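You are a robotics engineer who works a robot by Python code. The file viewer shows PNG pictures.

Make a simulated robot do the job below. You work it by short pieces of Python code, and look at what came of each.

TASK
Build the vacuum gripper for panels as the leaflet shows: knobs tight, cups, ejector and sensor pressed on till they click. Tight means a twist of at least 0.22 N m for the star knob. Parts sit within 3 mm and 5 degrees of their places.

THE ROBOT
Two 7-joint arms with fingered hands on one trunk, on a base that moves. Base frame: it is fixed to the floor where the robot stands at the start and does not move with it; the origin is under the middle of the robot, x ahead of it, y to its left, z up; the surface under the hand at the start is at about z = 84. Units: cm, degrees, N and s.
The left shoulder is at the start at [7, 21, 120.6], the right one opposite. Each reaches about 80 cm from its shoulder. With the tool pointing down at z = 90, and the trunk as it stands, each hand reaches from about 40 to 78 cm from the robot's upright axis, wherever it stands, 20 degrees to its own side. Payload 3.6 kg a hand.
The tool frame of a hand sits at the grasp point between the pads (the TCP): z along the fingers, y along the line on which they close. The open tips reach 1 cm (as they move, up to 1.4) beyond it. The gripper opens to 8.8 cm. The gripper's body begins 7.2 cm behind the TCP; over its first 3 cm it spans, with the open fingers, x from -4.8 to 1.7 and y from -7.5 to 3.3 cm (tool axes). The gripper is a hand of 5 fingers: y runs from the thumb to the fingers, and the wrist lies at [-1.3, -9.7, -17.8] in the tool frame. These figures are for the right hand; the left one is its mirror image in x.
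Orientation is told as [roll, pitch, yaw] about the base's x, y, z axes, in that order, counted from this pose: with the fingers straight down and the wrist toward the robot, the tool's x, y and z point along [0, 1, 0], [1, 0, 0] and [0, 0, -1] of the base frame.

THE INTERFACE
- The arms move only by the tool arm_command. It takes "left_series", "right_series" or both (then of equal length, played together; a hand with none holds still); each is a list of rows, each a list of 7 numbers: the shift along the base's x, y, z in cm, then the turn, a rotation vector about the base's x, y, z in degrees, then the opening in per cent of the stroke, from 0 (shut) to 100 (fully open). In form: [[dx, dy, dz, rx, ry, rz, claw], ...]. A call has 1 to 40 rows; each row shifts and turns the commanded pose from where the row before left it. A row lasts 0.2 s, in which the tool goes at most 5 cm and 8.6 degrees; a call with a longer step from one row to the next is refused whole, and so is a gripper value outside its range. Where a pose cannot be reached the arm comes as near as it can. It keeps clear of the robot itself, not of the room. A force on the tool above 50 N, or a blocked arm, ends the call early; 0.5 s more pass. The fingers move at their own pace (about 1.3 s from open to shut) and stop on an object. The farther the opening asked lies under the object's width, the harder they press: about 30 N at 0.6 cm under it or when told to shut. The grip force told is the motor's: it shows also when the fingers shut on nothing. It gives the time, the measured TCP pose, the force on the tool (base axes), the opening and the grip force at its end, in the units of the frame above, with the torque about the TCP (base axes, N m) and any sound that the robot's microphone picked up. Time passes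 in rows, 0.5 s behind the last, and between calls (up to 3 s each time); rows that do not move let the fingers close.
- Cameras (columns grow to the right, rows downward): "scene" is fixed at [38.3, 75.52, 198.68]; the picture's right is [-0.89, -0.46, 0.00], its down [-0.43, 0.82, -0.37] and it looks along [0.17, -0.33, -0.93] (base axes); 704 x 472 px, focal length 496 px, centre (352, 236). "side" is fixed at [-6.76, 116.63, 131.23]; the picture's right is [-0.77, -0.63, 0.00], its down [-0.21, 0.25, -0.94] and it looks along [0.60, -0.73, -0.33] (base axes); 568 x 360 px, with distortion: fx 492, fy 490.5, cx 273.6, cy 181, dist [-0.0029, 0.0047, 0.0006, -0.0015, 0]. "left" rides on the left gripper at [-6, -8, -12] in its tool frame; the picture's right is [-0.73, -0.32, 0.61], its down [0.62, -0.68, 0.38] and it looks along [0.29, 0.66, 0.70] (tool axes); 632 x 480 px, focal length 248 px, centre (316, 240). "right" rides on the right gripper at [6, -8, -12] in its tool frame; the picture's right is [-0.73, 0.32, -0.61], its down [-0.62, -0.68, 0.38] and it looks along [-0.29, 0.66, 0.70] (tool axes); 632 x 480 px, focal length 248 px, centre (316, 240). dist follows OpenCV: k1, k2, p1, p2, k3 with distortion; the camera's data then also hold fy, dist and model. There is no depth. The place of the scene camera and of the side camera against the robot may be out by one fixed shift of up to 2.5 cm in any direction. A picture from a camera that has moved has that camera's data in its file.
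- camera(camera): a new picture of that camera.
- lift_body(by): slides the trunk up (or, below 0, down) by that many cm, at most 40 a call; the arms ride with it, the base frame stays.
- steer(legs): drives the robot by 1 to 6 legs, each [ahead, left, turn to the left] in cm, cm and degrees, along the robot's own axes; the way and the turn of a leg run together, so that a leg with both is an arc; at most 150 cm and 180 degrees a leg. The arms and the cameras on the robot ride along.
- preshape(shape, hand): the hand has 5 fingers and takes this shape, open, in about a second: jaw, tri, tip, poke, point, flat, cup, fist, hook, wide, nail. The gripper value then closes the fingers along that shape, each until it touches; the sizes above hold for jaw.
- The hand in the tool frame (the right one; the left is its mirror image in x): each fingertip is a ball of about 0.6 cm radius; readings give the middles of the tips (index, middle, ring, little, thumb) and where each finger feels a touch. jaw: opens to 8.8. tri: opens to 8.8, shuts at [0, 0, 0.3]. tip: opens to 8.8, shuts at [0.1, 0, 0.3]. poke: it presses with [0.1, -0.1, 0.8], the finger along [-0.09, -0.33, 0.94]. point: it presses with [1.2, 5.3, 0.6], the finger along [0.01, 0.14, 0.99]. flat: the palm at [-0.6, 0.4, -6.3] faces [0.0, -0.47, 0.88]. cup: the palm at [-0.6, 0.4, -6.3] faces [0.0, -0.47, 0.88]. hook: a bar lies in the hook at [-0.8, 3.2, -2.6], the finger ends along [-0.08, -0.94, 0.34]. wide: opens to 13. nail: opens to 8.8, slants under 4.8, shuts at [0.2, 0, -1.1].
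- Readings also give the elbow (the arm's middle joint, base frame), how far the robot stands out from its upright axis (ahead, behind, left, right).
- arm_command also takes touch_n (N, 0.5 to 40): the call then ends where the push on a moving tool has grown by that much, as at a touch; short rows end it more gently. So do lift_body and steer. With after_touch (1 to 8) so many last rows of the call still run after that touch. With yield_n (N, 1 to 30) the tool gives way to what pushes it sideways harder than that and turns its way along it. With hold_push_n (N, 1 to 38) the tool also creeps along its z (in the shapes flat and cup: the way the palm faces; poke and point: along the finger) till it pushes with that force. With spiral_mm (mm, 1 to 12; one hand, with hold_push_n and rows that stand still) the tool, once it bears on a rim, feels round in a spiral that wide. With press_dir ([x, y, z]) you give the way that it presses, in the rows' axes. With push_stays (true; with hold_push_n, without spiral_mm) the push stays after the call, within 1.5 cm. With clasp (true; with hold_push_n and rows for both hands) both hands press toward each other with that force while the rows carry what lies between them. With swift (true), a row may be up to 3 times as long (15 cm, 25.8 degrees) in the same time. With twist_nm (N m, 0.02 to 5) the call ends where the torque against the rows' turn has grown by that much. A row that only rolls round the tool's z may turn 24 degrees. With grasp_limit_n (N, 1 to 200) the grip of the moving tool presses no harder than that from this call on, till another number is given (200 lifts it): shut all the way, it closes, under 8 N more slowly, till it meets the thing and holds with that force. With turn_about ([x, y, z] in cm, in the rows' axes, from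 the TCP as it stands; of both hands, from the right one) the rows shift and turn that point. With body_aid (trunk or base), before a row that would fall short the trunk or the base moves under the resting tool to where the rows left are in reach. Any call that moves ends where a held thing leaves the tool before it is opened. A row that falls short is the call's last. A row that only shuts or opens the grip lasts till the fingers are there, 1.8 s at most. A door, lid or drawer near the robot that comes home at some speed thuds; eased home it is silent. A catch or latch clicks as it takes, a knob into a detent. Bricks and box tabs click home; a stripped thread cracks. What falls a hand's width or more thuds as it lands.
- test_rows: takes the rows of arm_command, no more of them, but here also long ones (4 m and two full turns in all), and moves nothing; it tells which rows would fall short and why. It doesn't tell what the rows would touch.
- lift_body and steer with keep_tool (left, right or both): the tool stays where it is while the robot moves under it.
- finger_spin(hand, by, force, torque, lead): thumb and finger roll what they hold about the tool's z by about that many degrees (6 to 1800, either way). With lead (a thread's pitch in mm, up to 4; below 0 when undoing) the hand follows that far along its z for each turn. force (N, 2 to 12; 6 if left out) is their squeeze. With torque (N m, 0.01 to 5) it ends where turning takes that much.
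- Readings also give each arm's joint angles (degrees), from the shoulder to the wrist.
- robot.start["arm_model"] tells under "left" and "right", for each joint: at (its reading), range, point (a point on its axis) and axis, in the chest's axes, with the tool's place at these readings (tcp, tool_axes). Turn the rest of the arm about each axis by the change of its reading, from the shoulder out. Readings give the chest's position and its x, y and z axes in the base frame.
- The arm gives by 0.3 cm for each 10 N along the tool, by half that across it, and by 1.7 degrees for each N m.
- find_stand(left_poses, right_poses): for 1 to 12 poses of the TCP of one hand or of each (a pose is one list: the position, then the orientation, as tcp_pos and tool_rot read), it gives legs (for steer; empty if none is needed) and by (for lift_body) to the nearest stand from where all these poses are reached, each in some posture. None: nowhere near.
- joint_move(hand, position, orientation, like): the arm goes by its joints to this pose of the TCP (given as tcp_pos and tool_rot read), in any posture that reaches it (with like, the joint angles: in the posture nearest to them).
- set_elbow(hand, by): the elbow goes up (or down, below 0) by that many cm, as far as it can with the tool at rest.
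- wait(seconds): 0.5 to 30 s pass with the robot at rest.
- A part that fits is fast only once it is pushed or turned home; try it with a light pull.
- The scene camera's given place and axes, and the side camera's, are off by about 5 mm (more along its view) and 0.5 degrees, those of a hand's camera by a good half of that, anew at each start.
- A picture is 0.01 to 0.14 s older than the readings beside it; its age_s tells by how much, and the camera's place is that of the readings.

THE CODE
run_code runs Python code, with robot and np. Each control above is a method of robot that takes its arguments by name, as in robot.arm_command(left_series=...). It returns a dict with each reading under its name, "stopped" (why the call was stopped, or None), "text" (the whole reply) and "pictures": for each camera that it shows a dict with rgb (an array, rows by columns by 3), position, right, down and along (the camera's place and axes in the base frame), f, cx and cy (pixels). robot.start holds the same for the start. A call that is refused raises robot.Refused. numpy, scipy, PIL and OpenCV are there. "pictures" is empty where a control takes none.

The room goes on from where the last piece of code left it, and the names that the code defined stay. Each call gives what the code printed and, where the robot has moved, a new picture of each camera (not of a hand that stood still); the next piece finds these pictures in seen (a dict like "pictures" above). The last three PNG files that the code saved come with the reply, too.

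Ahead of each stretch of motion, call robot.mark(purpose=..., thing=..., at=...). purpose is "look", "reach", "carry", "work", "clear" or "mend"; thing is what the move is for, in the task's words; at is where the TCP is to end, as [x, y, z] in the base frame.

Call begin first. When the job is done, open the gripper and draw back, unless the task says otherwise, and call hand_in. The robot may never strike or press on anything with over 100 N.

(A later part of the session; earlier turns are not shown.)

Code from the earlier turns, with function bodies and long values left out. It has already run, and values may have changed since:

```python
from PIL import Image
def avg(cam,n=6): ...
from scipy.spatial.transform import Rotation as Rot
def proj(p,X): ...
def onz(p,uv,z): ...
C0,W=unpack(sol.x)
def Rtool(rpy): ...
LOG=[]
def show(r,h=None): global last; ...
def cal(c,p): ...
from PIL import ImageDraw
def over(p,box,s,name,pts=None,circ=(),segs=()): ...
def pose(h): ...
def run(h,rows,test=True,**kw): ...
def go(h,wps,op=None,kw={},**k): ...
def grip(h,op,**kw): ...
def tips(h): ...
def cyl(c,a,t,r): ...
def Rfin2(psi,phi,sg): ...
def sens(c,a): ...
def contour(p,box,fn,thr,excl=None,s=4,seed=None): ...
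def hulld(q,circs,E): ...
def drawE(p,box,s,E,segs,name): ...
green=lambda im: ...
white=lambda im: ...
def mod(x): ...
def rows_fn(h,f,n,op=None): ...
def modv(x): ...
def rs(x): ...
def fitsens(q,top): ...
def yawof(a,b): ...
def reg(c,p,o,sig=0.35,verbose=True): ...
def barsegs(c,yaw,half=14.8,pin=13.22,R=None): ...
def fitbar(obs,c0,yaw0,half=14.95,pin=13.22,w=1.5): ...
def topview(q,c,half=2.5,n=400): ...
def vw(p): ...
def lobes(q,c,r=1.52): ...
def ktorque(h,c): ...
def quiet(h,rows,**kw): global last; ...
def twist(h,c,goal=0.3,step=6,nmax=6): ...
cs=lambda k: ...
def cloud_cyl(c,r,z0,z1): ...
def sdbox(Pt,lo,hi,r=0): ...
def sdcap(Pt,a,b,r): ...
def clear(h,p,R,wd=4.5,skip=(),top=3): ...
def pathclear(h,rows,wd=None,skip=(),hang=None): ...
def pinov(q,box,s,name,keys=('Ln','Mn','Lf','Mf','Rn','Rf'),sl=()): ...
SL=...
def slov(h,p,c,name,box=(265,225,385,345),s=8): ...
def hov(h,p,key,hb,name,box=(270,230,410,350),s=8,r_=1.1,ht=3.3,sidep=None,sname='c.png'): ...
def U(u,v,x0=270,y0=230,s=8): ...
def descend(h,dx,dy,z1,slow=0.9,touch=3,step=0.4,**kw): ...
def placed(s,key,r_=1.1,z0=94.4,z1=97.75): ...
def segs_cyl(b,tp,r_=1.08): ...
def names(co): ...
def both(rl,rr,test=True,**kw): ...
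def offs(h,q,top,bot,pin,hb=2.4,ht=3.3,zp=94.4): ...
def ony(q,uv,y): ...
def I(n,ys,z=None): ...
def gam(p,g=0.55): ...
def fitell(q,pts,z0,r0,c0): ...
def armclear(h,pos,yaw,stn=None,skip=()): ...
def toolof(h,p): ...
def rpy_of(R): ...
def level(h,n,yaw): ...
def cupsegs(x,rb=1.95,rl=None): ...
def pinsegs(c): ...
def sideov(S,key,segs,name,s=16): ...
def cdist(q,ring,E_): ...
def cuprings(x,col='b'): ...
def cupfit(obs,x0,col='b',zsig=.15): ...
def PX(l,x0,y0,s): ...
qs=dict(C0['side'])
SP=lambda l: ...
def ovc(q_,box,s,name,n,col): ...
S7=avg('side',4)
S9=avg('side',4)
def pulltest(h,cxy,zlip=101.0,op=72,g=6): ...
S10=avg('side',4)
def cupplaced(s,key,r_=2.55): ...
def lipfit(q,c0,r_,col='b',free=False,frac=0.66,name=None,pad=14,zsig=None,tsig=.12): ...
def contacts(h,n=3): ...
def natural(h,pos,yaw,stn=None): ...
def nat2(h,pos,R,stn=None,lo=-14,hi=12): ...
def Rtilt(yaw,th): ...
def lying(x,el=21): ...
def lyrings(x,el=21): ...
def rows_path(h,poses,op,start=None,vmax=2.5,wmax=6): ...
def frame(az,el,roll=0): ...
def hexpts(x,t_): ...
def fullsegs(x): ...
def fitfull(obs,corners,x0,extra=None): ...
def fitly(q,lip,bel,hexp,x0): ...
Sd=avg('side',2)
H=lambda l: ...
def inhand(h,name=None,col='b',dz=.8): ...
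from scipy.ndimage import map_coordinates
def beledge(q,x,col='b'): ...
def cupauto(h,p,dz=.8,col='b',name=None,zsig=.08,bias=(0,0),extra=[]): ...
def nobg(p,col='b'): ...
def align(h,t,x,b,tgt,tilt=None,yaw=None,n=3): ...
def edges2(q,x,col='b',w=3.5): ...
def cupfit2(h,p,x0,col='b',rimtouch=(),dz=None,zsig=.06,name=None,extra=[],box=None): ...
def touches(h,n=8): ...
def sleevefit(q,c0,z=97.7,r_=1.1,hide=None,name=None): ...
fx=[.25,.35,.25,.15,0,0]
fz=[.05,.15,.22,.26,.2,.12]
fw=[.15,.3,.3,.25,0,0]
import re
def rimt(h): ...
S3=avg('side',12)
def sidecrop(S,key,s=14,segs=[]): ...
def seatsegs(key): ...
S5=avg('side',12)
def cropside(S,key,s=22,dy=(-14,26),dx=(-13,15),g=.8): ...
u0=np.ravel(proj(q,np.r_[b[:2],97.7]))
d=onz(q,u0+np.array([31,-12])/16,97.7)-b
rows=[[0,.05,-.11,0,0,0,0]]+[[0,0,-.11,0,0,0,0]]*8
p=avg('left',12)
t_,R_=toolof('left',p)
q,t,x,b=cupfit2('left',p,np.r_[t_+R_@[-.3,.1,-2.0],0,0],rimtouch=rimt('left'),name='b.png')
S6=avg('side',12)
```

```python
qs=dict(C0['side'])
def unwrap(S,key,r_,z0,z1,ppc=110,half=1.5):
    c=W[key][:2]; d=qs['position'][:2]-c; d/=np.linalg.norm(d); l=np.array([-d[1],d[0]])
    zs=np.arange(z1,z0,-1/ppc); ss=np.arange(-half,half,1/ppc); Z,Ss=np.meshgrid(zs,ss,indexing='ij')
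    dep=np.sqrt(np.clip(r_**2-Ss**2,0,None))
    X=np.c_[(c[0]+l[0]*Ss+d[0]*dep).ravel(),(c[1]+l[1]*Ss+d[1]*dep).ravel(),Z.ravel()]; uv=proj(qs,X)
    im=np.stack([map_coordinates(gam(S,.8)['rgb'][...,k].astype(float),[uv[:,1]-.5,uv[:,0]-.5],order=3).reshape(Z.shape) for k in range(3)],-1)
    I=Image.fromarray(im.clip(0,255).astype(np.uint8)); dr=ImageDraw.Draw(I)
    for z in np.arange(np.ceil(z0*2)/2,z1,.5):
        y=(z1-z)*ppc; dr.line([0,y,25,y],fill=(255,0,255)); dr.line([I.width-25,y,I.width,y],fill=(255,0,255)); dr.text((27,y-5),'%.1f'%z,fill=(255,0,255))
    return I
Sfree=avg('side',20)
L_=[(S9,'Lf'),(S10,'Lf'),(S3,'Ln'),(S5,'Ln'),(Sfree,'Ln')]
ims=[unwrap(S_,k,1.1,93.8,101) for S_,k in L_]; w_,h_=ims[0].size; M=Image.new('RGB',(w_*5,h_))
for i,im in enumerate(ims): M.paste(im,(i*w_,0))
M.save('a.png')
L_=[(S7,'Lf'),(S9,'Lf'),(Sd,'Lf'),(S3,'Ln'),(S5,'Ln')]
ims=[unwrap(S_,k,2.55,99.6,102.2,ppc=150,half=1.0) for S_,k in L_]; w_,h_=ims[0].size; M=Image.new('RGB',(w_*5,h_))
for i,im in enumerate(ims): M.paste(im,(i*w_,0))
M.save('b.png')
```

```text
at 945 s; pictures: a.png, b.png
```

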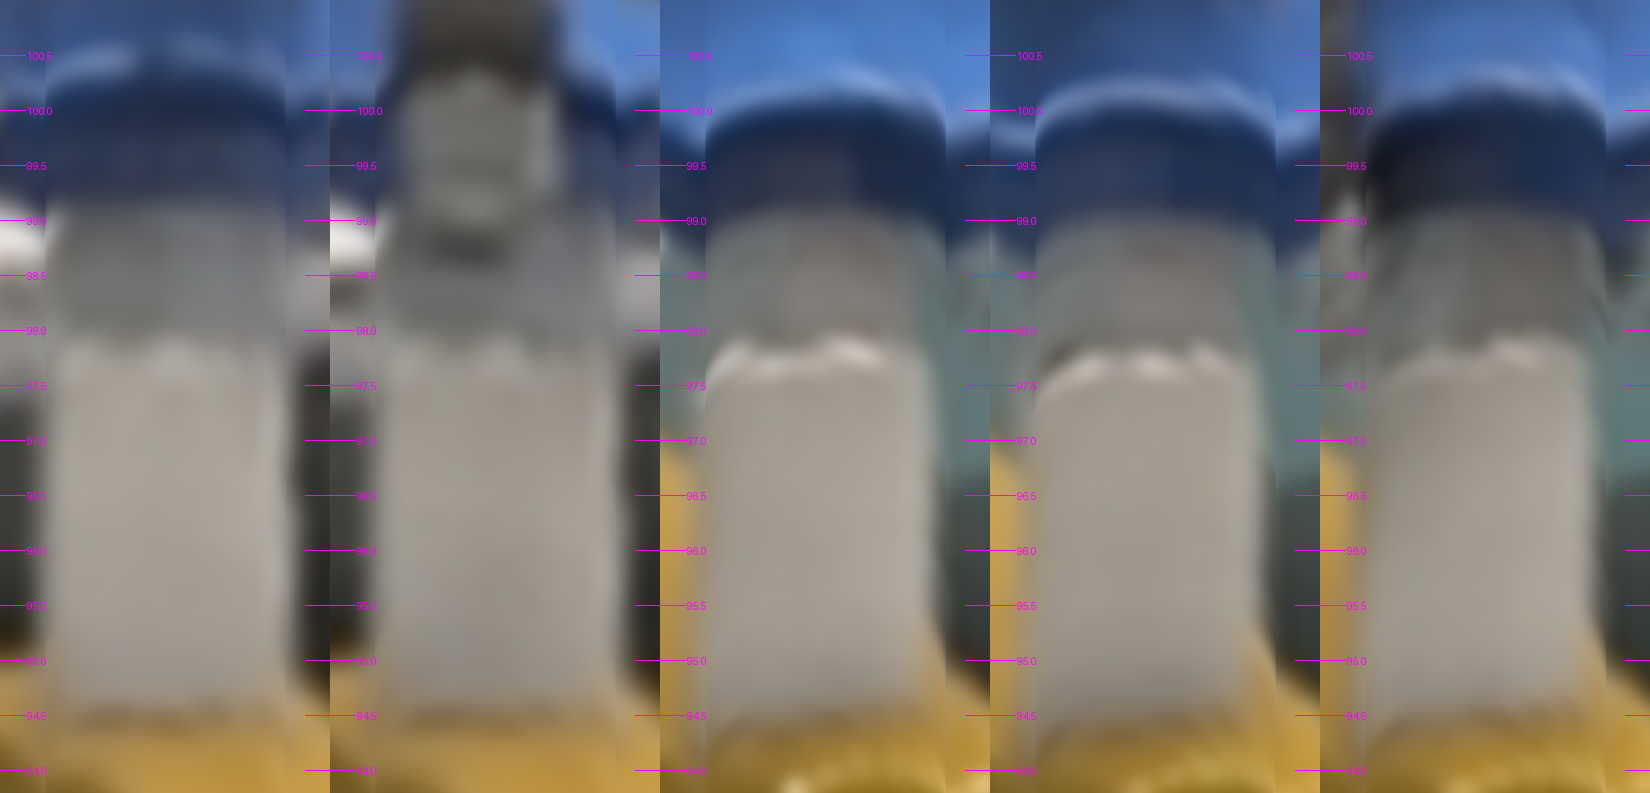

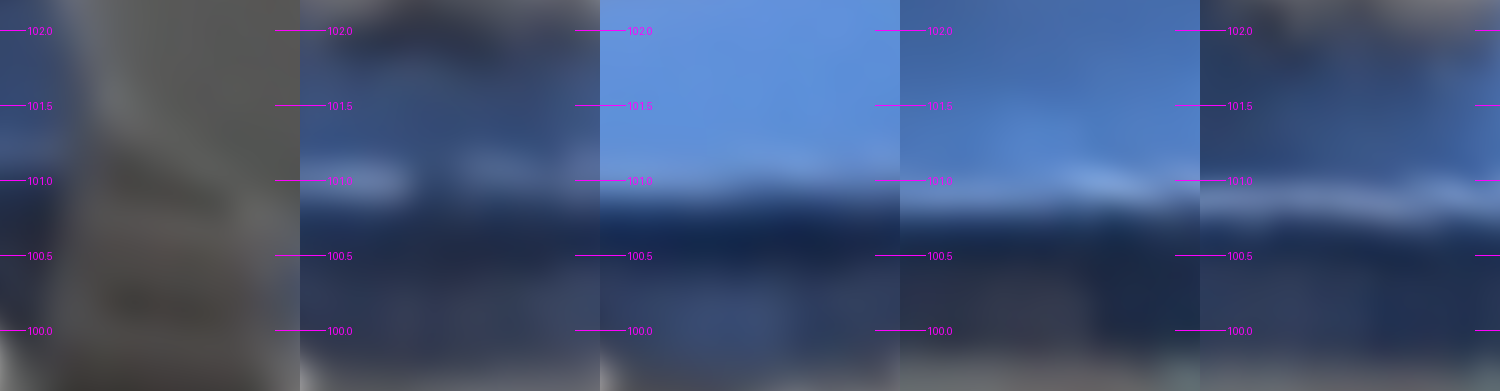

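```python
def fld(l,k):
    m=re.search(k+r': (\[.*?\]|[-\d.]+)',l); return eval(m.group(1)) if m else None
prev={}
for l in LOG:
    tt=fld(l,'time_s')
    if tt is None or not(560<tt<776): continue
    for h in ('left','right'):
        P_=np.array(fld(l,h+'_tcp_pos')); ch=h not in prev or np.linalg.norm(P_-prev[h][0])>.2 or abs(fld(l,h+'_width')-prev[h][1])>.3
        prev[h]=(P_,fld(l,h+'_width'))
        if not ch: continue
        near=[k for k in ('Lf','Ln','Mf','Mn','Rf','Rn') if np.linalg.norm(P_[:2]-W[k][:2])<1.5]
        print(tt,h[0],P_,fld(l,h+'_tool_rot'),'F',fld(l,h+'_wrist_force'),'w',fld(l,h+'_width'),near,'STOP' if 'stopped' in l else '')
print(SL)
```

```text
592.9 l [60.75 71.92 95.94] [0.2, 0.0, -122.9] F [-0.1, -0.1, 0.1] w 5.68 [] 
592.9 r [63.65 15.43 94.02] [0.1, -0.3, 50.2] F [0.1, 0.1, 0.4] w 8.09 [] 
598.8 l [60.07 73.18 98.75] [-0.2, 0.2, -65.1] F [-0.5, 0.0, -0.9] w 5.34 [] 
599.9 l [60.06 73.22 98.81] [-0.2, 0.2, -65.1] F [-0.1, -0.1, 0.7] w 7.92 [] 
602.4 l [59.94 73.23 96.24] [0.3, -0.5, -64.9] F [-0.2, 0.3, -0.6] w 5.05 [] 
605.7 l [59.91 73.11 96.16] [0.2, -0.3, -65.1] F [0.3, -2.1, 0.2] w 2.57 [] 
619.4 l [60.03 73.17 96.14] [0.1, -0.3, -89.1] F [0.7, 0.4, -0.2] w 4.59 [] 
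624.4 l [35.88 50.16 86.42] [-0.1, 0.0, -106.0] F [-0.1, 0.6, -0.3] w 4.44 [] 
629.9 l [35.68 50.32 86.55] [0.0, 0.0, -106.0] F [-0.7, 0.5, 1.2] w 1.76 [] 
634.5 l [ 50.84  56.63 101.62] [-0.1, 0.1, -91.8] F [-0.2, 0.4, 0.2] w 1.56 ['Mn'] 
643.0 l [50.69 56.72 96.86] [-0.1, 0.0, -91.8] F [-3.1, 2.2, 1.3] w 1.74 ['Mn'] 
647.1 l [50.74 56.81 96.67] [-0.1, 0.1, -91.8] F [0.2, 0.0, -0.3] w 3.71 ['Mn'] 
650.9 l [36.29 57.38 86.45] [0.2, 0.0, -105.3] F [-0.2, 0.0, 0.4] w 4.12 [] 
655.6 l [36.3  57.39 86.44] [0.3, 0.0, -105.1] F [0.5, -0.5, 0.8] w 1.49 [] 
660.7 l [ 73.25  72.38 101.79] [-0.3, -0.1, -35.0] F [1.3, -0.6, 0.1] w 1.48 ['Lf'] 
669.5 l [73.06 71.98 96.67] [-0.3, -0.1, -35.0] F [-0.6, 0.9, 1.8] w 1.61 ['Lf'] 
673.5 l [73.07 71.92 96.58] [-0.3, -0.1, -35.0] F [0.3, 0.3, 0.5] w 3.79 ['Lf'] 
678.9 l [40.72 67.48 86.5 ] [0.0, 0.1, -44.8] F [-0.1, -0.6, 0.7] w 4.19 [] 
684.0 l [40.86 67.46 86.41] [0.1, 0.1, -44.8] F [0.3, 0.1, 0.7] w 1.5 [] 
687.7 l [ 46.81  73.95 101.73] [0.3, -0.2, -52.2] F [0.3, 0.6, 0.3] w 1.38 ['Ln'] 
696.4 l [46.64 73.62 96.87] [0.3, -0.1, -52.1] F [0.4, -0.3, 0.9] w 1.35 ['Ln'] 
703.0 l [46.64 73.6  96.83] [0.3, -0.1, -52.1] F [0.0, 0.0, -0.3] w 3.64 ['Ln'] 
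707.8 l [ 52.98  69.15 110.8 ] [-0.4, 0.1, -50.4] F [0.7, -0.4, -0.3] w 3.64 [] 
710.7 r [63.63 15.36 86.43] [0.1, -0.3, 50.2] F [0.3, 0.0, -0.4] w 4.2 [] 
713.2 r [63.56 15.55 86.25] [0.1, -0.3, 50.2] F [-0.3, -0.3, 0.4] w 1.48 [] 
718.1 r [ 44.69  39.92 101.83] [0.0, 0.1, 99.8] F [-0.1, 0.2, 0.4] w 1.28 ['Rn'] 
722.2 r [44.71 39.95 96.8 ] [0.0, 0.0, 99.8] F [-0.1, -0.6, 0.7] w 1.28 ['Rn'] 
723.8 r [44.62 39.77 96.6 ] [0.0, 0.1, 99.8] F [-0.3, 0.9, 0.8] w 3.5 ['Rn'] 
727.6 l [ 50.9   79.89 113.14] [-0.2, 0.0, -37.7] F [0.0, 0.0, 0.6] w 3.64 [] 
727.6 r [ 72.12  23.04 104.53] [-0.1, 0.3, 25.1] F [-0.4, 0.1, -0.1] w 3.95 [] 
729.8 l [ 64.11  74.98 113.18] [0.0, 0.0, -37.6] F [0.0, 0.6, 0.3] w 3.64 [] 
729.8 r [ 85.48  18.29 104.58] [-0.2, 0.3, 25.2] F [0.0, -1.0, 0.2] w 3.95 [] 
731.4 l [ 64.35  75.1  106.07] [-0.1, 0.0, -37.6] F [0.1, 0.2, -0.4] w 3.64 [] 
731.4 r [85.57 18.26 97.73] [-0.2, 0.3, 25.2] F [0.7, 0.3, 0.3] w 3.95 [] 
734.0 r [90.21 19.5  86.26] [0.2, 0.0, 20.2] F [-0.5, 0.4, -0.4] w 3.93 [] 
735.8 r [90.32 19.3  86.28] [0.2, 0.0, 20.2] F [0.0, 1.1, 0.3] w 1.53 [] 
740.6 r [ 66.92  55.52 101.65] [0.1, 0.1, 67.8] F [0.7, -0.3, 0.2] w 1.52 ['Mf'] 
744.9 r [67.12 55.37 96.68] [0.1, 0.0, 67.8] F [-0.1, 0.5, 0.1] w 1.61 ['Mf'] 
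746.5 r [67.15 55.23 96.66] [0.1, 0.0, 67.8] F [1.0, -0.6, 0.2] w 3.61 ['Mf'] 
752.2 r [92.09 -0.16 86.34] [-0.5, 0.3, -8.1] F [0.1, 0.4, 0.4] w 3.84 [] 
754.8 r [92.05 -0.05 86.38] [-0.5, 0.3, -8.1] F [-0.4, 0.0, 0.4] w 1.37 [] 
759.9 r [ 71.07  38.37 101.61] [0.0, -0.2, 54.9] F [-0.2, 0.2, -0.8] w 1.2 ['Rf'] 
764.1 r [71.22 38.34 96.78] [0.0, -0.2, 54.9] F [-0.5, 0.4, 0.0] w 1.24 ['Rf'] 
765.6 r [71.21 38.34 96.77] [0.0, -0.2, 54.9] F [0.1, -0.7, -0.1] w 3.57 ['Rf'] 
772.1 l [81.8  22.43 91.98] [0.3, -0.1, -30.1] F [0.6, -0.5, 0.2] w 6.69 [] 
772.1 r [ 72.97   0.08 100.93] [0.4, 0.0, 25.3] F [-0.3, 0.9, -0.8] w 6.96 [] 
775.0 l [82.2  22.58 86.62] [-0.1, 0.2, -30.1] F [-0.3, 0.1, -0.6] w 6.47 [] 
{'s1': array([92.1 ,  0.  , 87.37]), 's2': array([90.3 , 19.4 , 87.37]), 's3': array([63.6 , 15.5 , 87.37]), 's4': array([35.95, 50.2 , 87.37]), 's5': array([36.48, 57.4 , 87.37]), 's6': array([40.9 , 67.4 , 87.37])}
at 945 s; pictures: none, as the robot has not moved
```

```python
rows=[[0,0,-.1,0,0,0,0]]*5
r=run('left',rows,touch_n=10); tips('left')
p=avg('left',12); t_,R_=toolof('left',p)
over(gam(cal('left',p),.7),(260,215,380,325),9,'b.png')
S6=avg('side',12); sideov(gam(S6,.7),'Ln',[], 'a.png')
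```

```text
t 946.0 stopped: None
  left [47.0, 74.44, 98.55] [-0.6, 8.7, -68.3] F [3.4, -2.5, 3.3] T [-0.12, -0.01, 0.02] w 2.63 g 5.7 q [97.7, 57.2, -105.0, 129.1, 86.5, -52.4, 3.6]
  > left joints allow a turn about the tool's z of: [110.0, -170.0]
  tips [[-0.71, 1.76, 0.31], [0.82, 1.26, 0.22], [2.14, -0.42, -5.4], [3.04, -0.5, -5.88], [0.0, -1.83, 0.09]] [('left_touch', [[-0.63, 1.39, 0.35], [0.41, 0.99, 0.38], None, None, [-0.1, -2.42, -2.17]])]
at 946 s; pictures: scene, left, side, b.png, a.png
```

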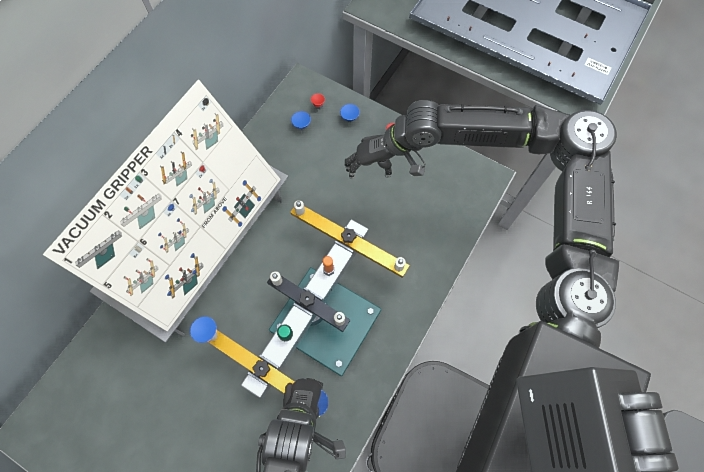

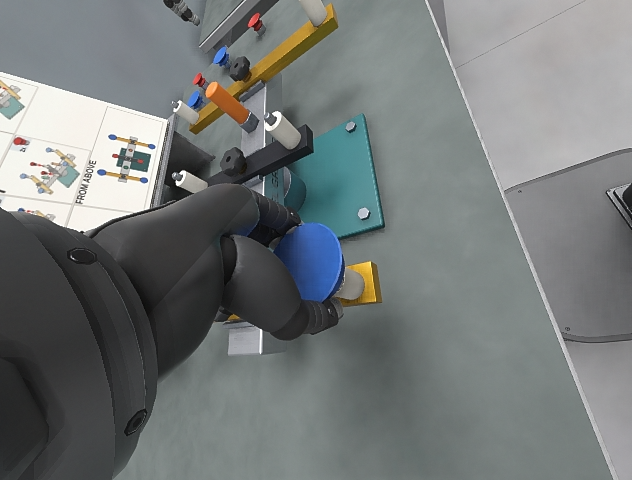

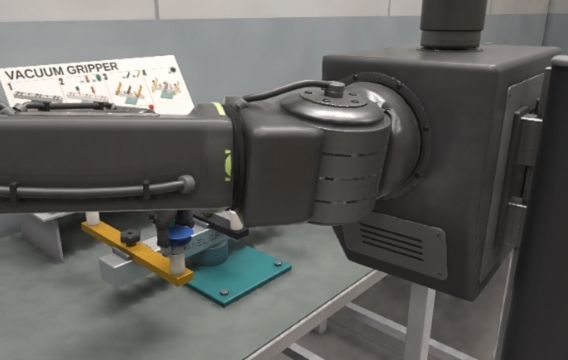

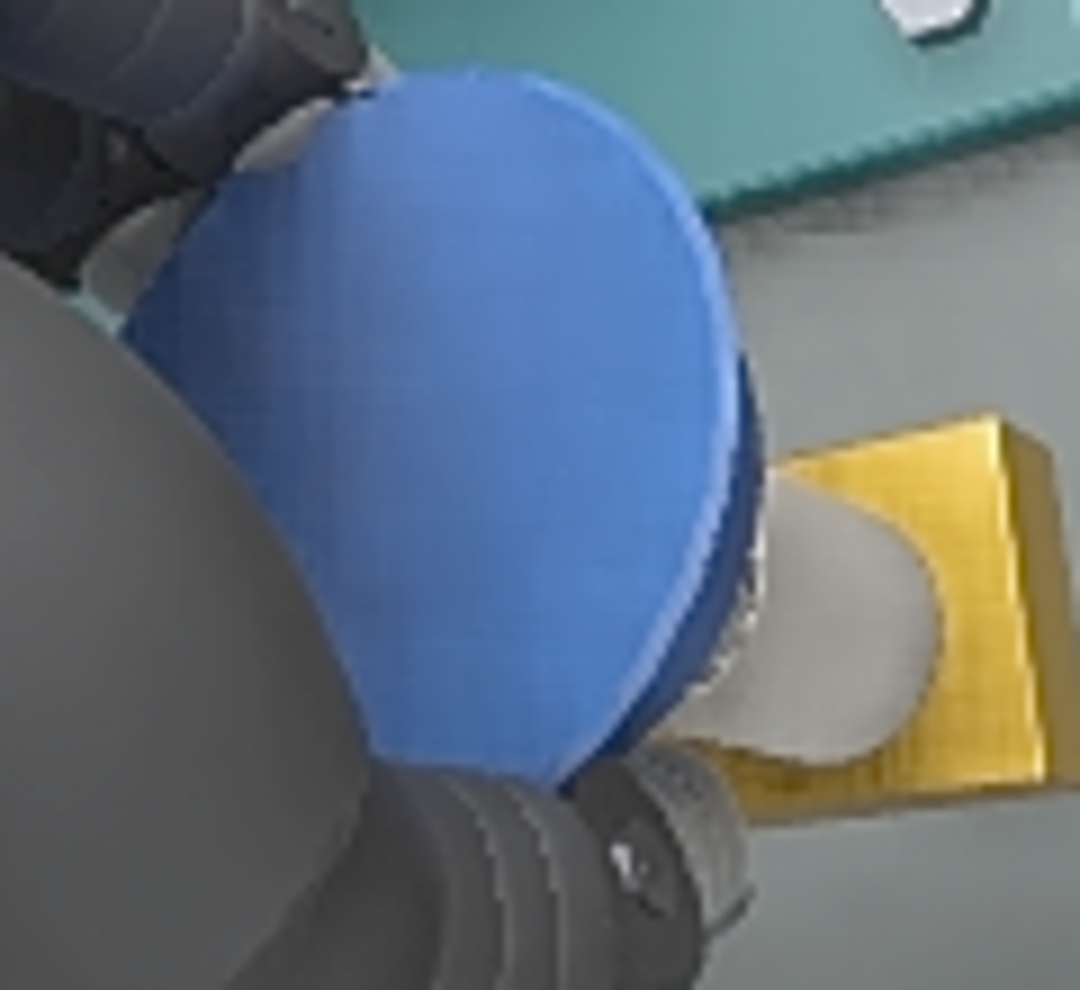

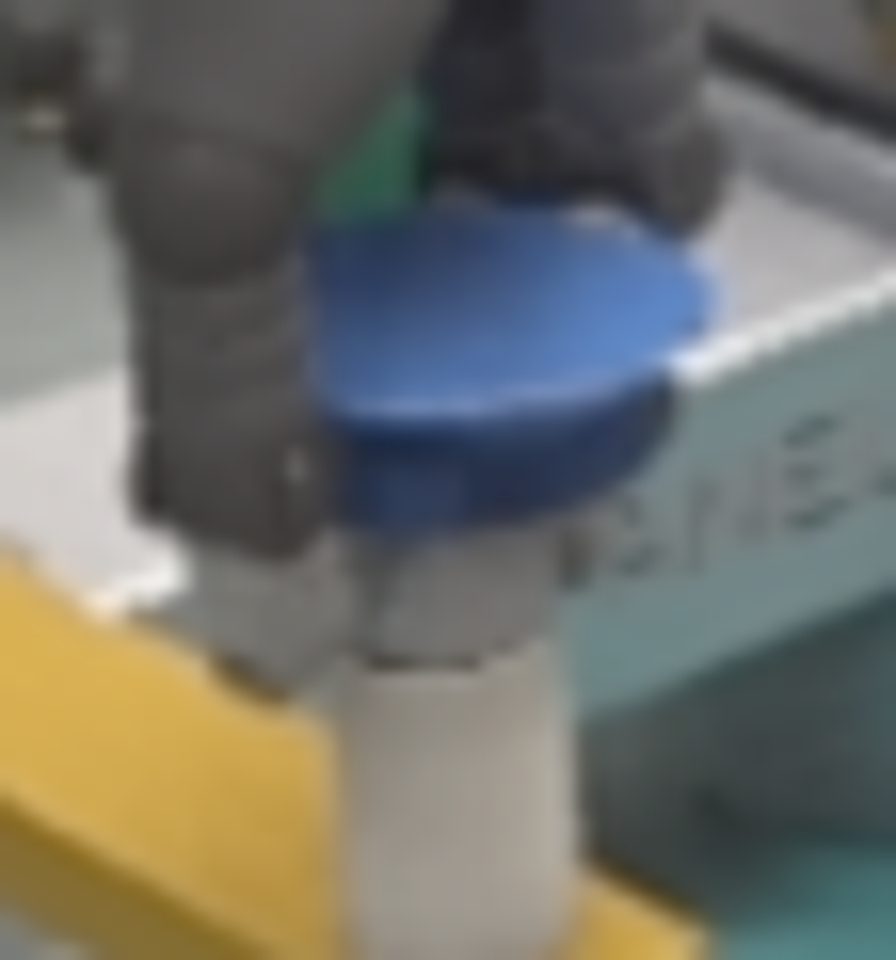

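```python
robot.mark(purpose='clear',thing='blue cup',at=[46.75,74.05,102.6])
r=run('left',[[0,0,0,0,0,0,o] for o in (24,30,37,45,55,66,78,78)],test=False)
S2=avg('side',12)
p0,R_=pose('left')
Rl=Rtool([0,0,-68.3]); w=Rot.from_matrix(Rl@R_.T).as_rotvec(degrees=True); d=np.array([46.78,74.05,102.6])-p0
rows=[[float(d[0]*a),float(d[1]*a),float(d[2]*c),*map(float,w*e_),78] for a,c,e_ in zip(fx,fz,fw)]
r=run('left',rows,touch_n=4)
p=avg('left',12); t_,R_=toolof('left',p)
q,t,x,b=cupfit2('left',p,np.r_[46.75,74.05,101.0,0,0],dz=101.0-t_[2],zsig=.15,name='c.png',extra=pinsegs([46.75,74.05])); print(t,x[:3])
S7b=avg('side',16)
L_=[(S9,'Lf'),(S3,'Ln'),(S2,'Ln'),(S7b,'Ln')]
ims=[unwrap(S_,k,1.1,93.8,101) for S_,k in L_]; w_,h_=ims[0].size; M=Image.new('RGB',(w_*4,h_))
for i,im in enumerate(ims): M.paste(im,(i*w_,0))
M.save('a.png')
```

```text
t 950.2 stopped: None
  left [46.96, 74.47, 98.57] [-0.6, 8.9, -68.4] F [0.0, -1.0, -0.5] T [0.0, 0.0, -0.01] w 6.95 g 0.0 q [97.7, 57.1, -104.9, 129.0, 86.7, -52.7, 3.6]
  > left joints allow a turn about the tool's z of: [110.0, -170.0]
t 952.5 stopped: None
  left [46.9, 74.03, 102.35] [0.2, -0.1, -68.3] F [-0.4, -0.4, -0.9] T [0.0, -0.02, 0.01] w 6.95 g 0.0 q [98.6, 63.6, -100.5, 132.8, 90.2, -48.2, 0.4]
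  > left joints allow a turn about the tool's z of: [160.0, -40.0]
  cup: lip in tool [-0.11  0.16  1.64] tilt [-1.6  1.5] base [46.74 73.9  97.62] in tool [-0.08  0.27  4.78] n 96 13
[ 46.69  74.17 102.41] [ 46.65  73.98 100.77]
at 953 s; pictures: scene, left, side, c.png, a.png
```

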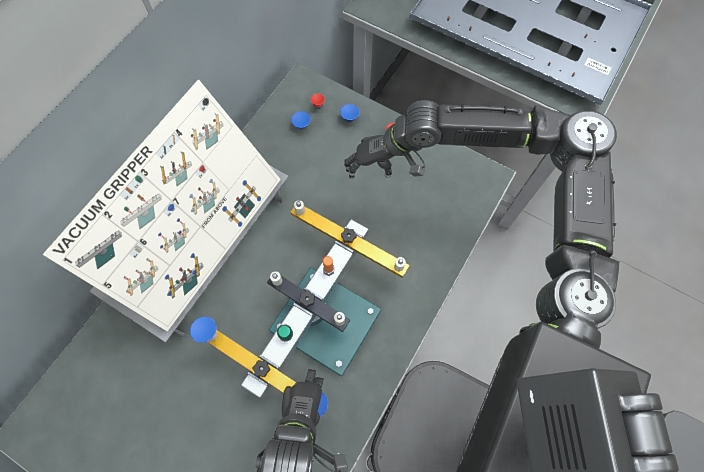

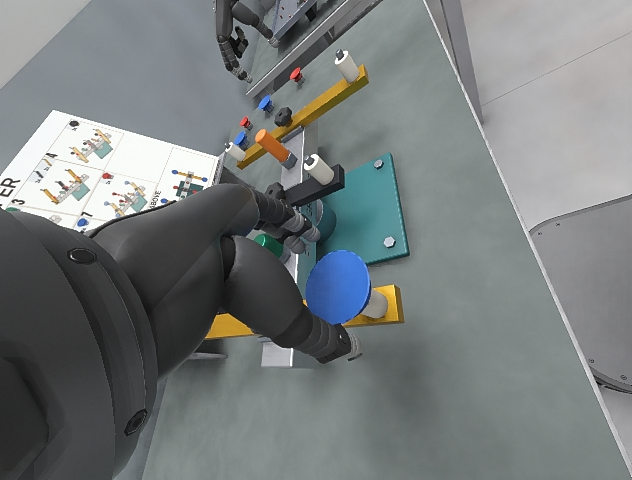

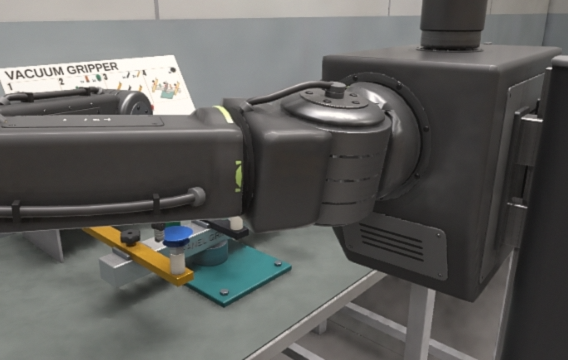

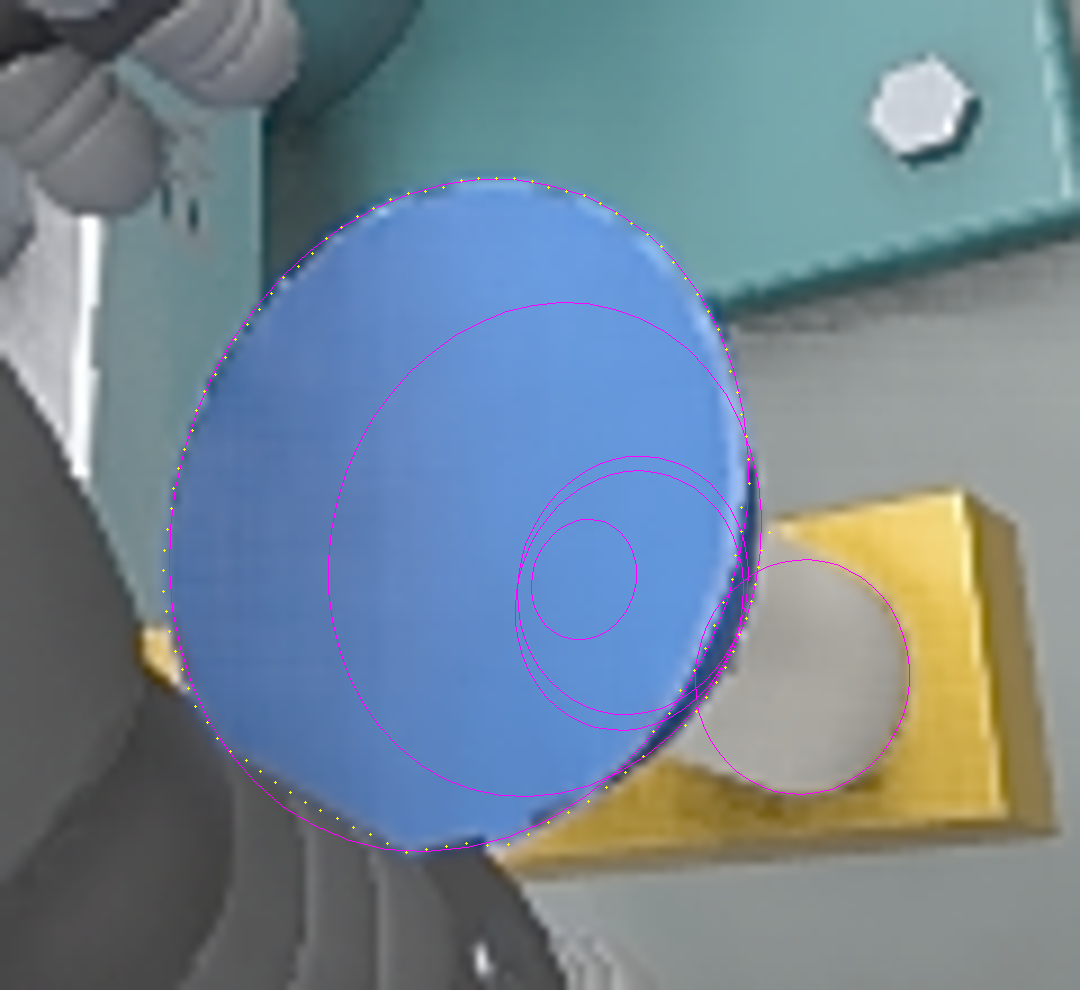

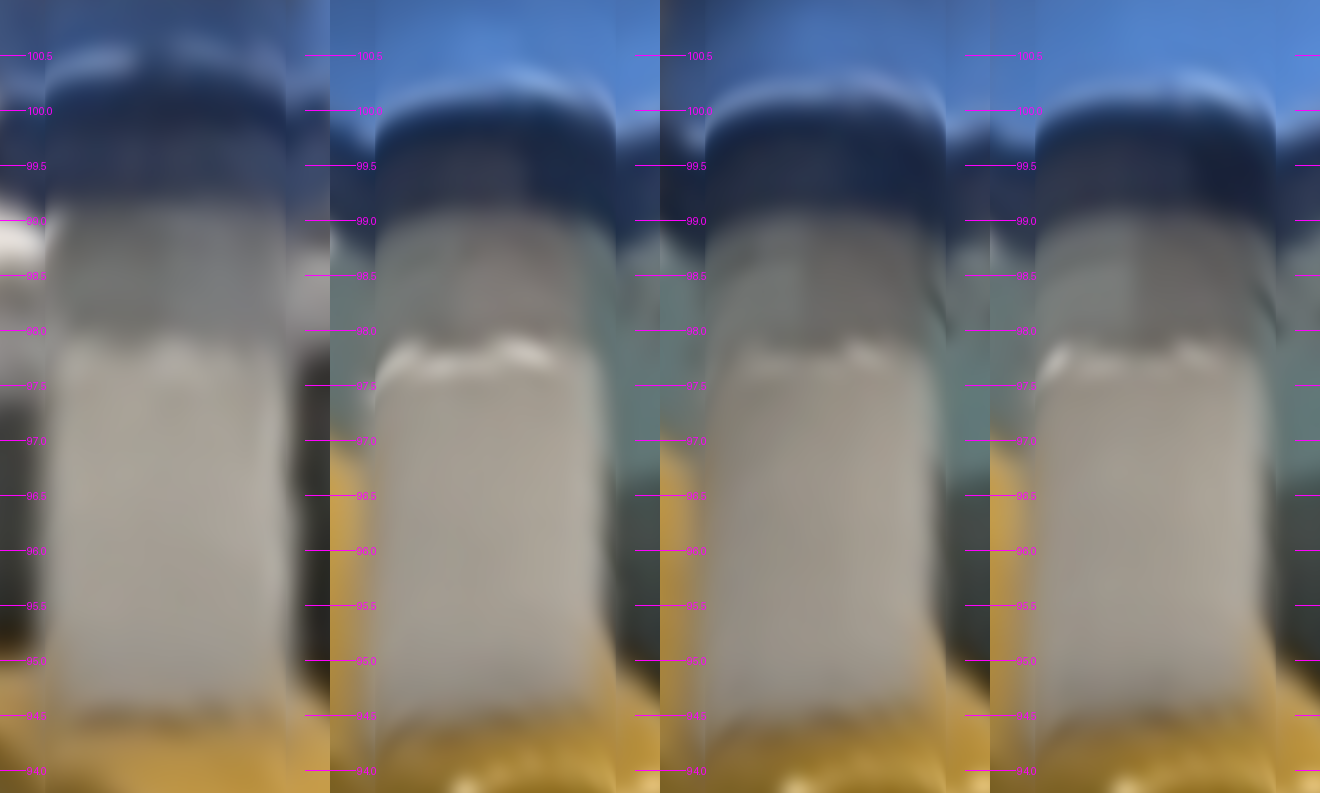

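```python
robot.mark(purpose='work',thing='blue cup',at=[46.75,74.05,101.7])
r=grip('left',0,grasp_limit_n=12)
rows=[[-.03,-.05,-.25,0,0,0,0],[0,0,-.2,0,0,0,0]]+[[0,0,-.12,0,0,0,0]]*14
r=run('left',rows,touch_n=16); tips('left')
```

```text
t 955.8 stopped: None
  left [46.9, 74.03, 102.37] [0.2, -0.1, -68.3] F [-0.2, -0.2, -0.1] T [0.02, -0.01, -0.01] w 0.02 g 12.6 q [98.6, 63.6, -100.5, 132.8, 90.3, -48.2, 0.4]
  > left joints allow a turn about the tool's z of: [160.0, -40.0]
t 958.5 stopped: stopped in row 11 (left hand): the force on the tool changed by as much as was asked; the commanded pose now lies on the row's line, as far along as the tool got
  left [46.84, 74.02, 101.77] [0.4, -0.2, -68.1] F [-1.7, -0.1, 1.7] T [0.01, 0.04, 0.0] w 0.02 g 12.5 q [97.4, 63.4, -100.6, 132.9, 88.6, -47.5, 0.9]
  > left joints allow a turn about the tool's z of: [160.0, -40.0]
  > stopped in row 11 (left hand): the force on the tool changed by as much as was asked; the commanded pose now lies on the row's line, as far along as the tool got
  tips [[-0.6, 0.06, 0.23], [0.71, -0.09, 0.24], [2.1, -0.39, -5.51], [3.1, -0.44, -6.04], [-0.01, -0.27, 0.1]] []
at 958 s; pictures: scene, left, side
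```

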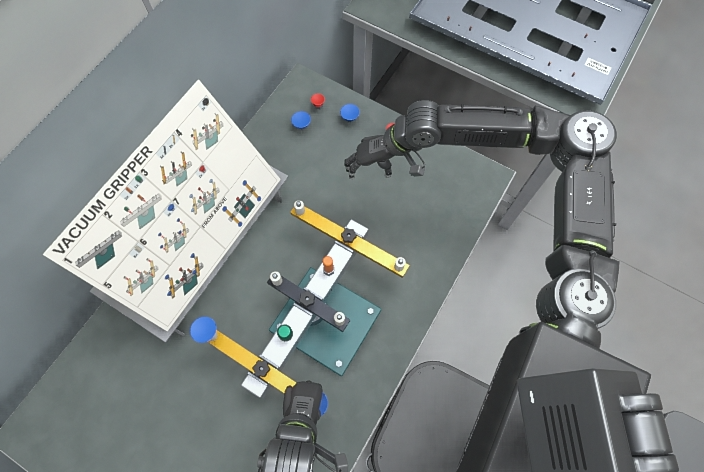

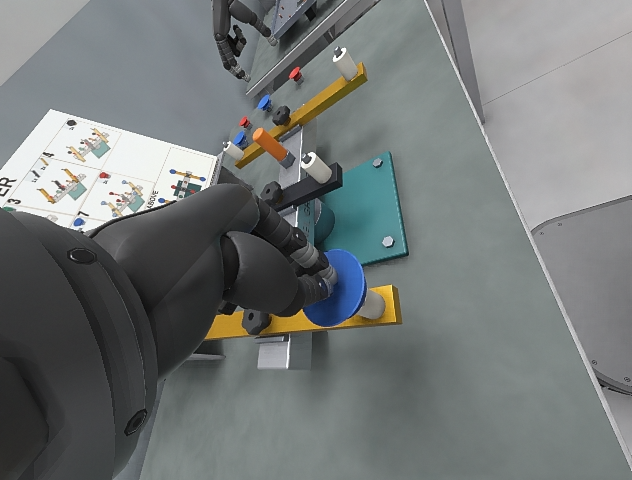

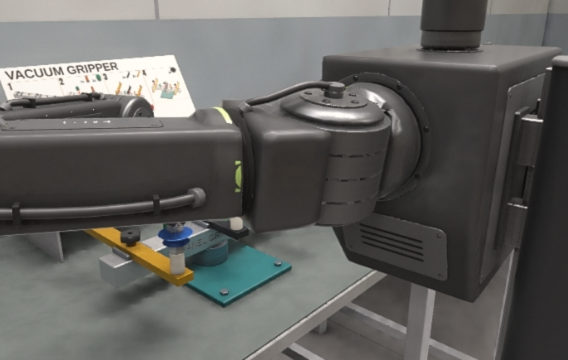

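```python
for stn in [(15,37,0,0),(12,38,0,0),(14,40,0,0)]:
    print(stn)
    for y in (-35,-50,-65): print('  L Ln',y,natural('left',[46.7,74,100],y,stn),'park',natural('left',[49,78,112],y,stn))
    for y in (0,10,20,30): print('  b2',y,natural('right',[86.6,12.2,86.7],y,stn),' b1',natural('right',[76.2,4,86.7],y+10,stn))
    for y in (45,60,75): print('  Rf',y,natural('right',[71.15,38.33,100],y,stn),' Rn',y+60,natural('right',[44.8,40,100],y+60,stn))
```

```text
(15, 37, 0, 0)
  L Ln -35 (10, array([ 120.,  120., -116.,  133.,   92.,  -66.,  -21.]), array([ 11.,  86., 113.])) park (23, array([ 56., 118., -51., 121., 126., -57., -32.]), array([ 13.,  86., 129.]))
  L Ln -50 (16, array([ 105.,  113., -107.,  128.,  107.,  -62.,  -40.]), array([ 13.,  87., 117.])) park (16, array([ 51., 115., -47., 115., 134., -64., -50.]), array([ 14.,  87., 129.]))
  L Ln -65 (21, array([ 68., 108., -79., 123., 124., -57., -63.]), array([ 15.,  88., 124.])) park (8, array([ 44., 111., -40., 110., 139., -72., -65.]), array([ 17.,  87., 129.]))
  b2 0 (41, array([  78.,   26., -103.,   44.,   77.,  -36.,   30.]), array([ 50.,   5., 114.]))  b1 (46, array([ 74.,  55., -96.,  78.,  69., -35.,  24.]), array([ 41.,  -8., 115.]))
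  b2 10 (37, array([ 74.,  26., -91.,  40.,  82., -37.,   7.]), array([ 49.,   5., 113.]))  b1 (47, array([ 73.,  55., -94.,  74.,  84., -33.,   1.]), array([ 41.,  -8., 114.]))
  b2 20 (30, array([  81.,   22., -116.,   33.,  125.,  -32.,  -21.]), array([ 51.,   7., 115.]))  b1 (47, array([  77.,   53., -100.,   69.,  104.,  -33.,  -23.]), array([ 42.,  -7., 115.]))
  b2 30 None  b1 (42, array([ 75.,  51., -97.,  63., 116., -39., -44.]), array([ 42.,  -6., 115.]))
  Rf 45 (38, array([  99.,   24., -107.,   91.,   80.,  -43.,   30.]), array([ 51.,   6., 124.]))  Rn 105 (14, array([ 102.,   30., -108.,  129.,   98.,  -38.,  -12.]), array([ 49.,   3., 125.]))
  Rf 60 (40, array([  98.,   24., -106.,   86.,   98.,  -40.,    0.]), array([ 51.,   6., 124.]))  Rn 120 (20, array([ 101.,   28., -107.,  123.,  114.,  -43.,  -38.]), array([ 50.,   4., 125.]))
  Rf 75 (36, array([  99.,   21., -110.,   79.,  121.,  -42.,  -31.]), array([ 51.,   7., 124.]))  Rn 135 (26, array([ 100.,   24., -105.,  118.,  124.,  -52.,  -58.]), array([ 51.,   6., 125.]))
(12, 38, 0, 0)
  L Ln -35 (13, array([ 127.,  114., -123.,  131.,   90.,  -64.,  -16.]), array([ 12.,  88., 113.])) park (25, array([ 46., 113., -41., 118., 125., -55., -29.]), array([ 13.,  88., 129.]))
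  L Ln -50 (18, array([ 109.,  107., -111.,  125.,  105.,  -60.,  -37.]), array([ 13.,  89., 118.])) park (18, array([ 40., 111., -36., 112., 133., -62., -48.]), array([ 15.,  88., 129.]))
  L Ln -65 (24, array([ 57., 103., -68., 120., 124., -55., -60.]), array([ 16.,  89., 124.])) park (10, array([ 29., 108., -27., 106., 139., -71., -63.]), array([ 17.,  88., 129.]))
  b2 0 None  b1 (47, array([  77.,   49., -100.,   67.,   81.,  -32.,   14.]), array([ 40.,  -5., 115.]))
  b2 10 None  b1 (48, array([ 76.,  49., -98.,  62.,  97., -33., -10.]), array([ 40.,  -4., 115.]))
  b2 20 None  b1 (44, array([  78.,   47., -102.,   56.,  117.,  -35.,  -35.]), array([ 41.,  -4., 115.]))
  b2 30 None  b1 (37, array([  76.,   44., -100.,   48.,  127.,  -42.,  -54.]), array([ 42.,  -2., 114.]))
  Rf 45 (38, array([  97.,   23., -106.,   83.,   86.,  -42.,   20.]), array([ 48.,   8., 123.]))  Rn 105 (19, array([ 101.,   32., -107.,  124.,  105.,  -40.,  -22.]), array([ 46.,   3., 125.]))
  Rf 60 (38, array([  96.,   22., -105.,   77.,  104.,  -42.,   -9.]), array([ 48.,   8., 123.]))  Rn 120 (25, array([ 100.,   30., -106.,  118.,  119.,  -47.,  -46.]), array([ 46.,   4., 125.]))
  Rf 75 (35, array([  97.,   19., -109.,   69.,  126.,  -46.,  -39.]), array([ 49.,   9., 124.]))  Rn 135 (28, array([ 103.,   25., -110.,  113.,  132.,  -53.,  -67.]), array([ 47.,   7., 126.]))
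(14, 40, 0, 0)
  L Ln -35 (7, array([ 122.,  116., -120.,  137.,   88.,  -64.,  -13.]), array([ 12.,  90., 113.])) park (19, array([ 59., 113., -49., 124., 120., -58., -23.]), array([ 13.,  90., 128.]))
  L Ln -50 (12, array([ 127.,  114., -124.,  131.,   98.,  -68.,  -31.]), array([ 14.,  90., 113.])) park (20, array([ 46., 114., -41., 119., 133., -60., -45.]), array([ 15.,  90., 130.]))
  L Ln -65 (17, array([ 93., 105., -99., 126., 115., -61., -52.]), array([ 16.,  91., 120.])) park (12, array([ 38., 111., -34., 113., 139., -68., -61.]), array([ 17.,  90., 130.]))
  b2 0 (31, array([  80.,   23., -111.,   33.,   96.,  -32.,   16.]), array([ 49.,   9., 114.]))  b1 (46, array([  77.,   54., -100.,   71.,   80.,  -32.,   14.]), array([ 40.,  -4., 115.]))
  b2 10 (24, array([  80.,   20., -120.,   26.,  125.,  -31.,  -13.]), array([ 50.,  10., 114.]))  b1 (48, array([ 76.,  54., -98.,  67.,  97., -32., -11.]), array([ 40.,  -4., 115.]))
  b2 20 None  b1 (44, array([ 74.,  52., -96.,  61., 111., -36., -34.]), array([ 41.,  -4., 115.]))
  b2 30 None  b1 (37, array([ 73.,  49., -93.,  54., 121., -43., -53.]), array([ 42.,  -3., 114.]))
  Rf 45 (39, array([  99.,   28., -107.,   91.,   83.,  -42.,   24.]), array([ 49.,   7., 124.]))  Rn 105 (13, array([ 103.,   37., -109.,  130.,  103.,  -39.,  -20.]), array([ 47.,   3., 125.]))
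  Rf 60 (40, array([  97.,   27., -106.,   85.,  101.,  -41.,   -6.]), array([ 49.,   7., 124.]))  Rn 120 (19, array([ 101.,   34., -108.,  125.,  117.,  -46.,  -44.]), array([ 47.,   4., 125.]))
  Rf 75 (36, array([  99.,   24., -110.,   78.,  123.,  -44.,  -36.]), array([ 50.,   9., 124.]))  Rn 135 (25, array([ 100.,   30., -106.,  119.,  126.,  -54.,  -62.]), array([ 48.,   6., 125.]))
at 958 s; pictures: none, as the robot has not moved
```

```python
print(natural('left',[50,77,110],-58),natural('left',[50,77,110],-58,(15,37,0,0)))
robot.mark(purpose='clear',thing='blue cup',at=[50,77,110])
r=go('left',[(46.85,74.1,105,-66),(50,77,110,-58)],op=76,v=2.6)
robot.mark(purpose='reach',thing='blue cup',at=[67,0.1,101])
a=np.radians(.3); dx,dy=15-7.76,37-62.33
r=show(robot.steer(legs=[[float(dx*np.cos(a)+dy*np.sin(a)),float(-dx*np.sin(a)+dy*np.cos(a)),-0.3]],keep_tool='left'))
print([l for l in r['text'].split('\n') if l.startswith(('robot x','chest p','left_elbow','right_elbow'))])
Sc=avg('scene',6); Sd2=avg('side',12); Rc=avg('right',8)
```

```text
(18, array([ 99.,  65., -86., 126.,  98., -61.,   4.]), array([ 30., 110., 123.])) (18, array([ 39., 114., -41., 113., 139., -62., -61.]), array([ 17.,  87., 130.]))
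t 960.4 stopped: None
  left [49.98, 77.01, 109.88] [-0.4, 0.1, -58.5] F [0.1, -0.4, -0.3] T [0.04, 0.0, -0.04] w 6.46 g 0.0 q [105.3, 65.5, -92.8, 126.9, 99.9, -58.1, 3.5]
  > left joints allow a turn about the tool's z of: [90.0, -160.0]
t 966.2 stopped: None
  left [50.18, 77.02, 109.94] [-0.2, -0.1, -58.4] F [-0.7, 0.4, 0.1] T [-0.02, 0.03, 0.02] w 6.49 g 0.0 q [105.3, 103.4, -88.4, 113.8, 120.4, -80.6, -45.7]
  right [66.68, -0.31, 100.88] [0.3, 0.0, 25.1] F [0.2, 0.6, 0.3] T [0.02, 0.01, 0.0] w 6.96 g 0.1 q [92.7, 79.9, -95.9, 102.1, 92.5, -49.6, -4.0]
['left_elbow: [18.12, 88.3, 119.31]', 'right_elbow: [30.09, -14.04, 120.74]', 'robot x, y, heading: [15.5, 36.74, -0.1]', 'chest position: [15.21, 36.98, 120.39]']
at 966 s; pictures: scene, right, left, side
```

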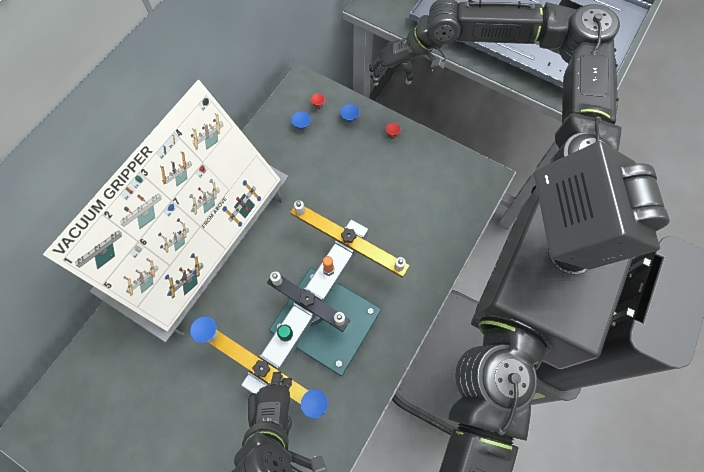

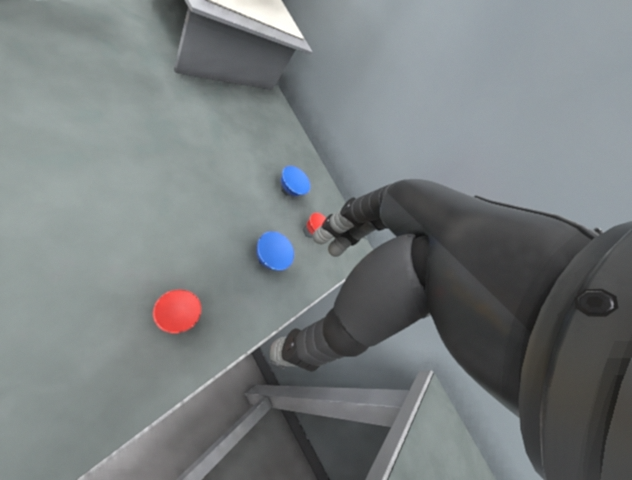

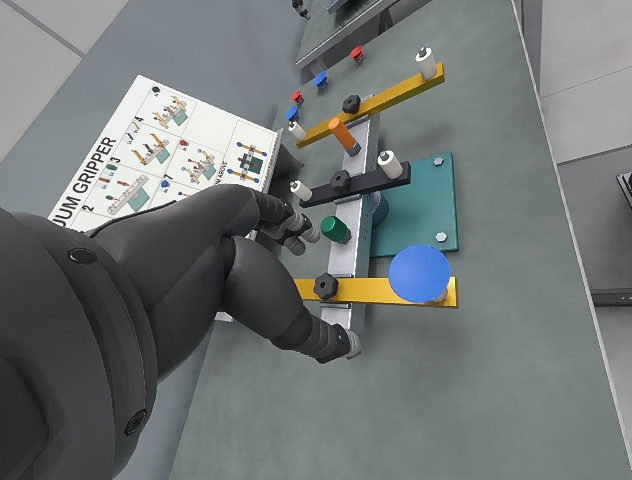

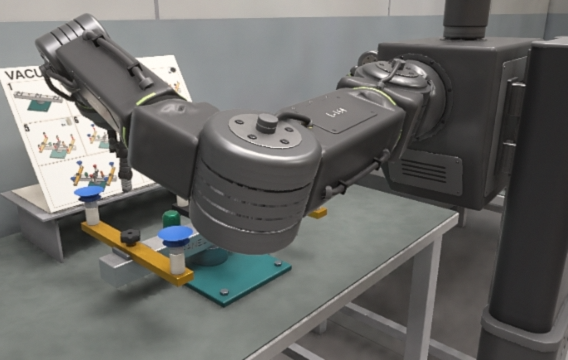

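```python
st=(15.5,36.74,-0.1,0)
L_=[(Sd2,'Lf'),(Sd2,'Ln')]
ims=[unwrap(S_,k,1.1,93.8,101.5,half=2.8) for S_,k in L_]; w_,h_=ims[0].size; M=Image.new('RGB',(w_*2,h_))
for i,im in enumerate(ims): M.paste(im,(i*w_,0))
M.save('a.png')
qr=cal('right',Rc)
for k,c in (('b1',(76.17,4.0)),('b2',(86.6,12.2))): lipfit(qr,np.r_[c,87.15],2.55)
for k,c in (('r1',(85.87,4.4)),('r2',(63.5,3.3))): lipfit(qr,np.r_[c,87.15],1.85,col='r')
Lc2=avg('left',8); over(gam(cal('left',Lc2),.8),(200,130,290,230),11,'b.png')
```

```text
lip [76.1   3.85 87.15] tilt deg [-0. -0.] inl 91 / 96
lip [86.55 12.14 87.15] tilt deg [-0. -0.] inl 90 / 96
lip [85.78  4.31 87.15] tilt deg [-0. -0.] inl 40 / 96
lip [63.4   3.22 87.15] tilt deg [-0.  0.] inl 96 / 96
at 966 s; pictures: a.png, b.png
```

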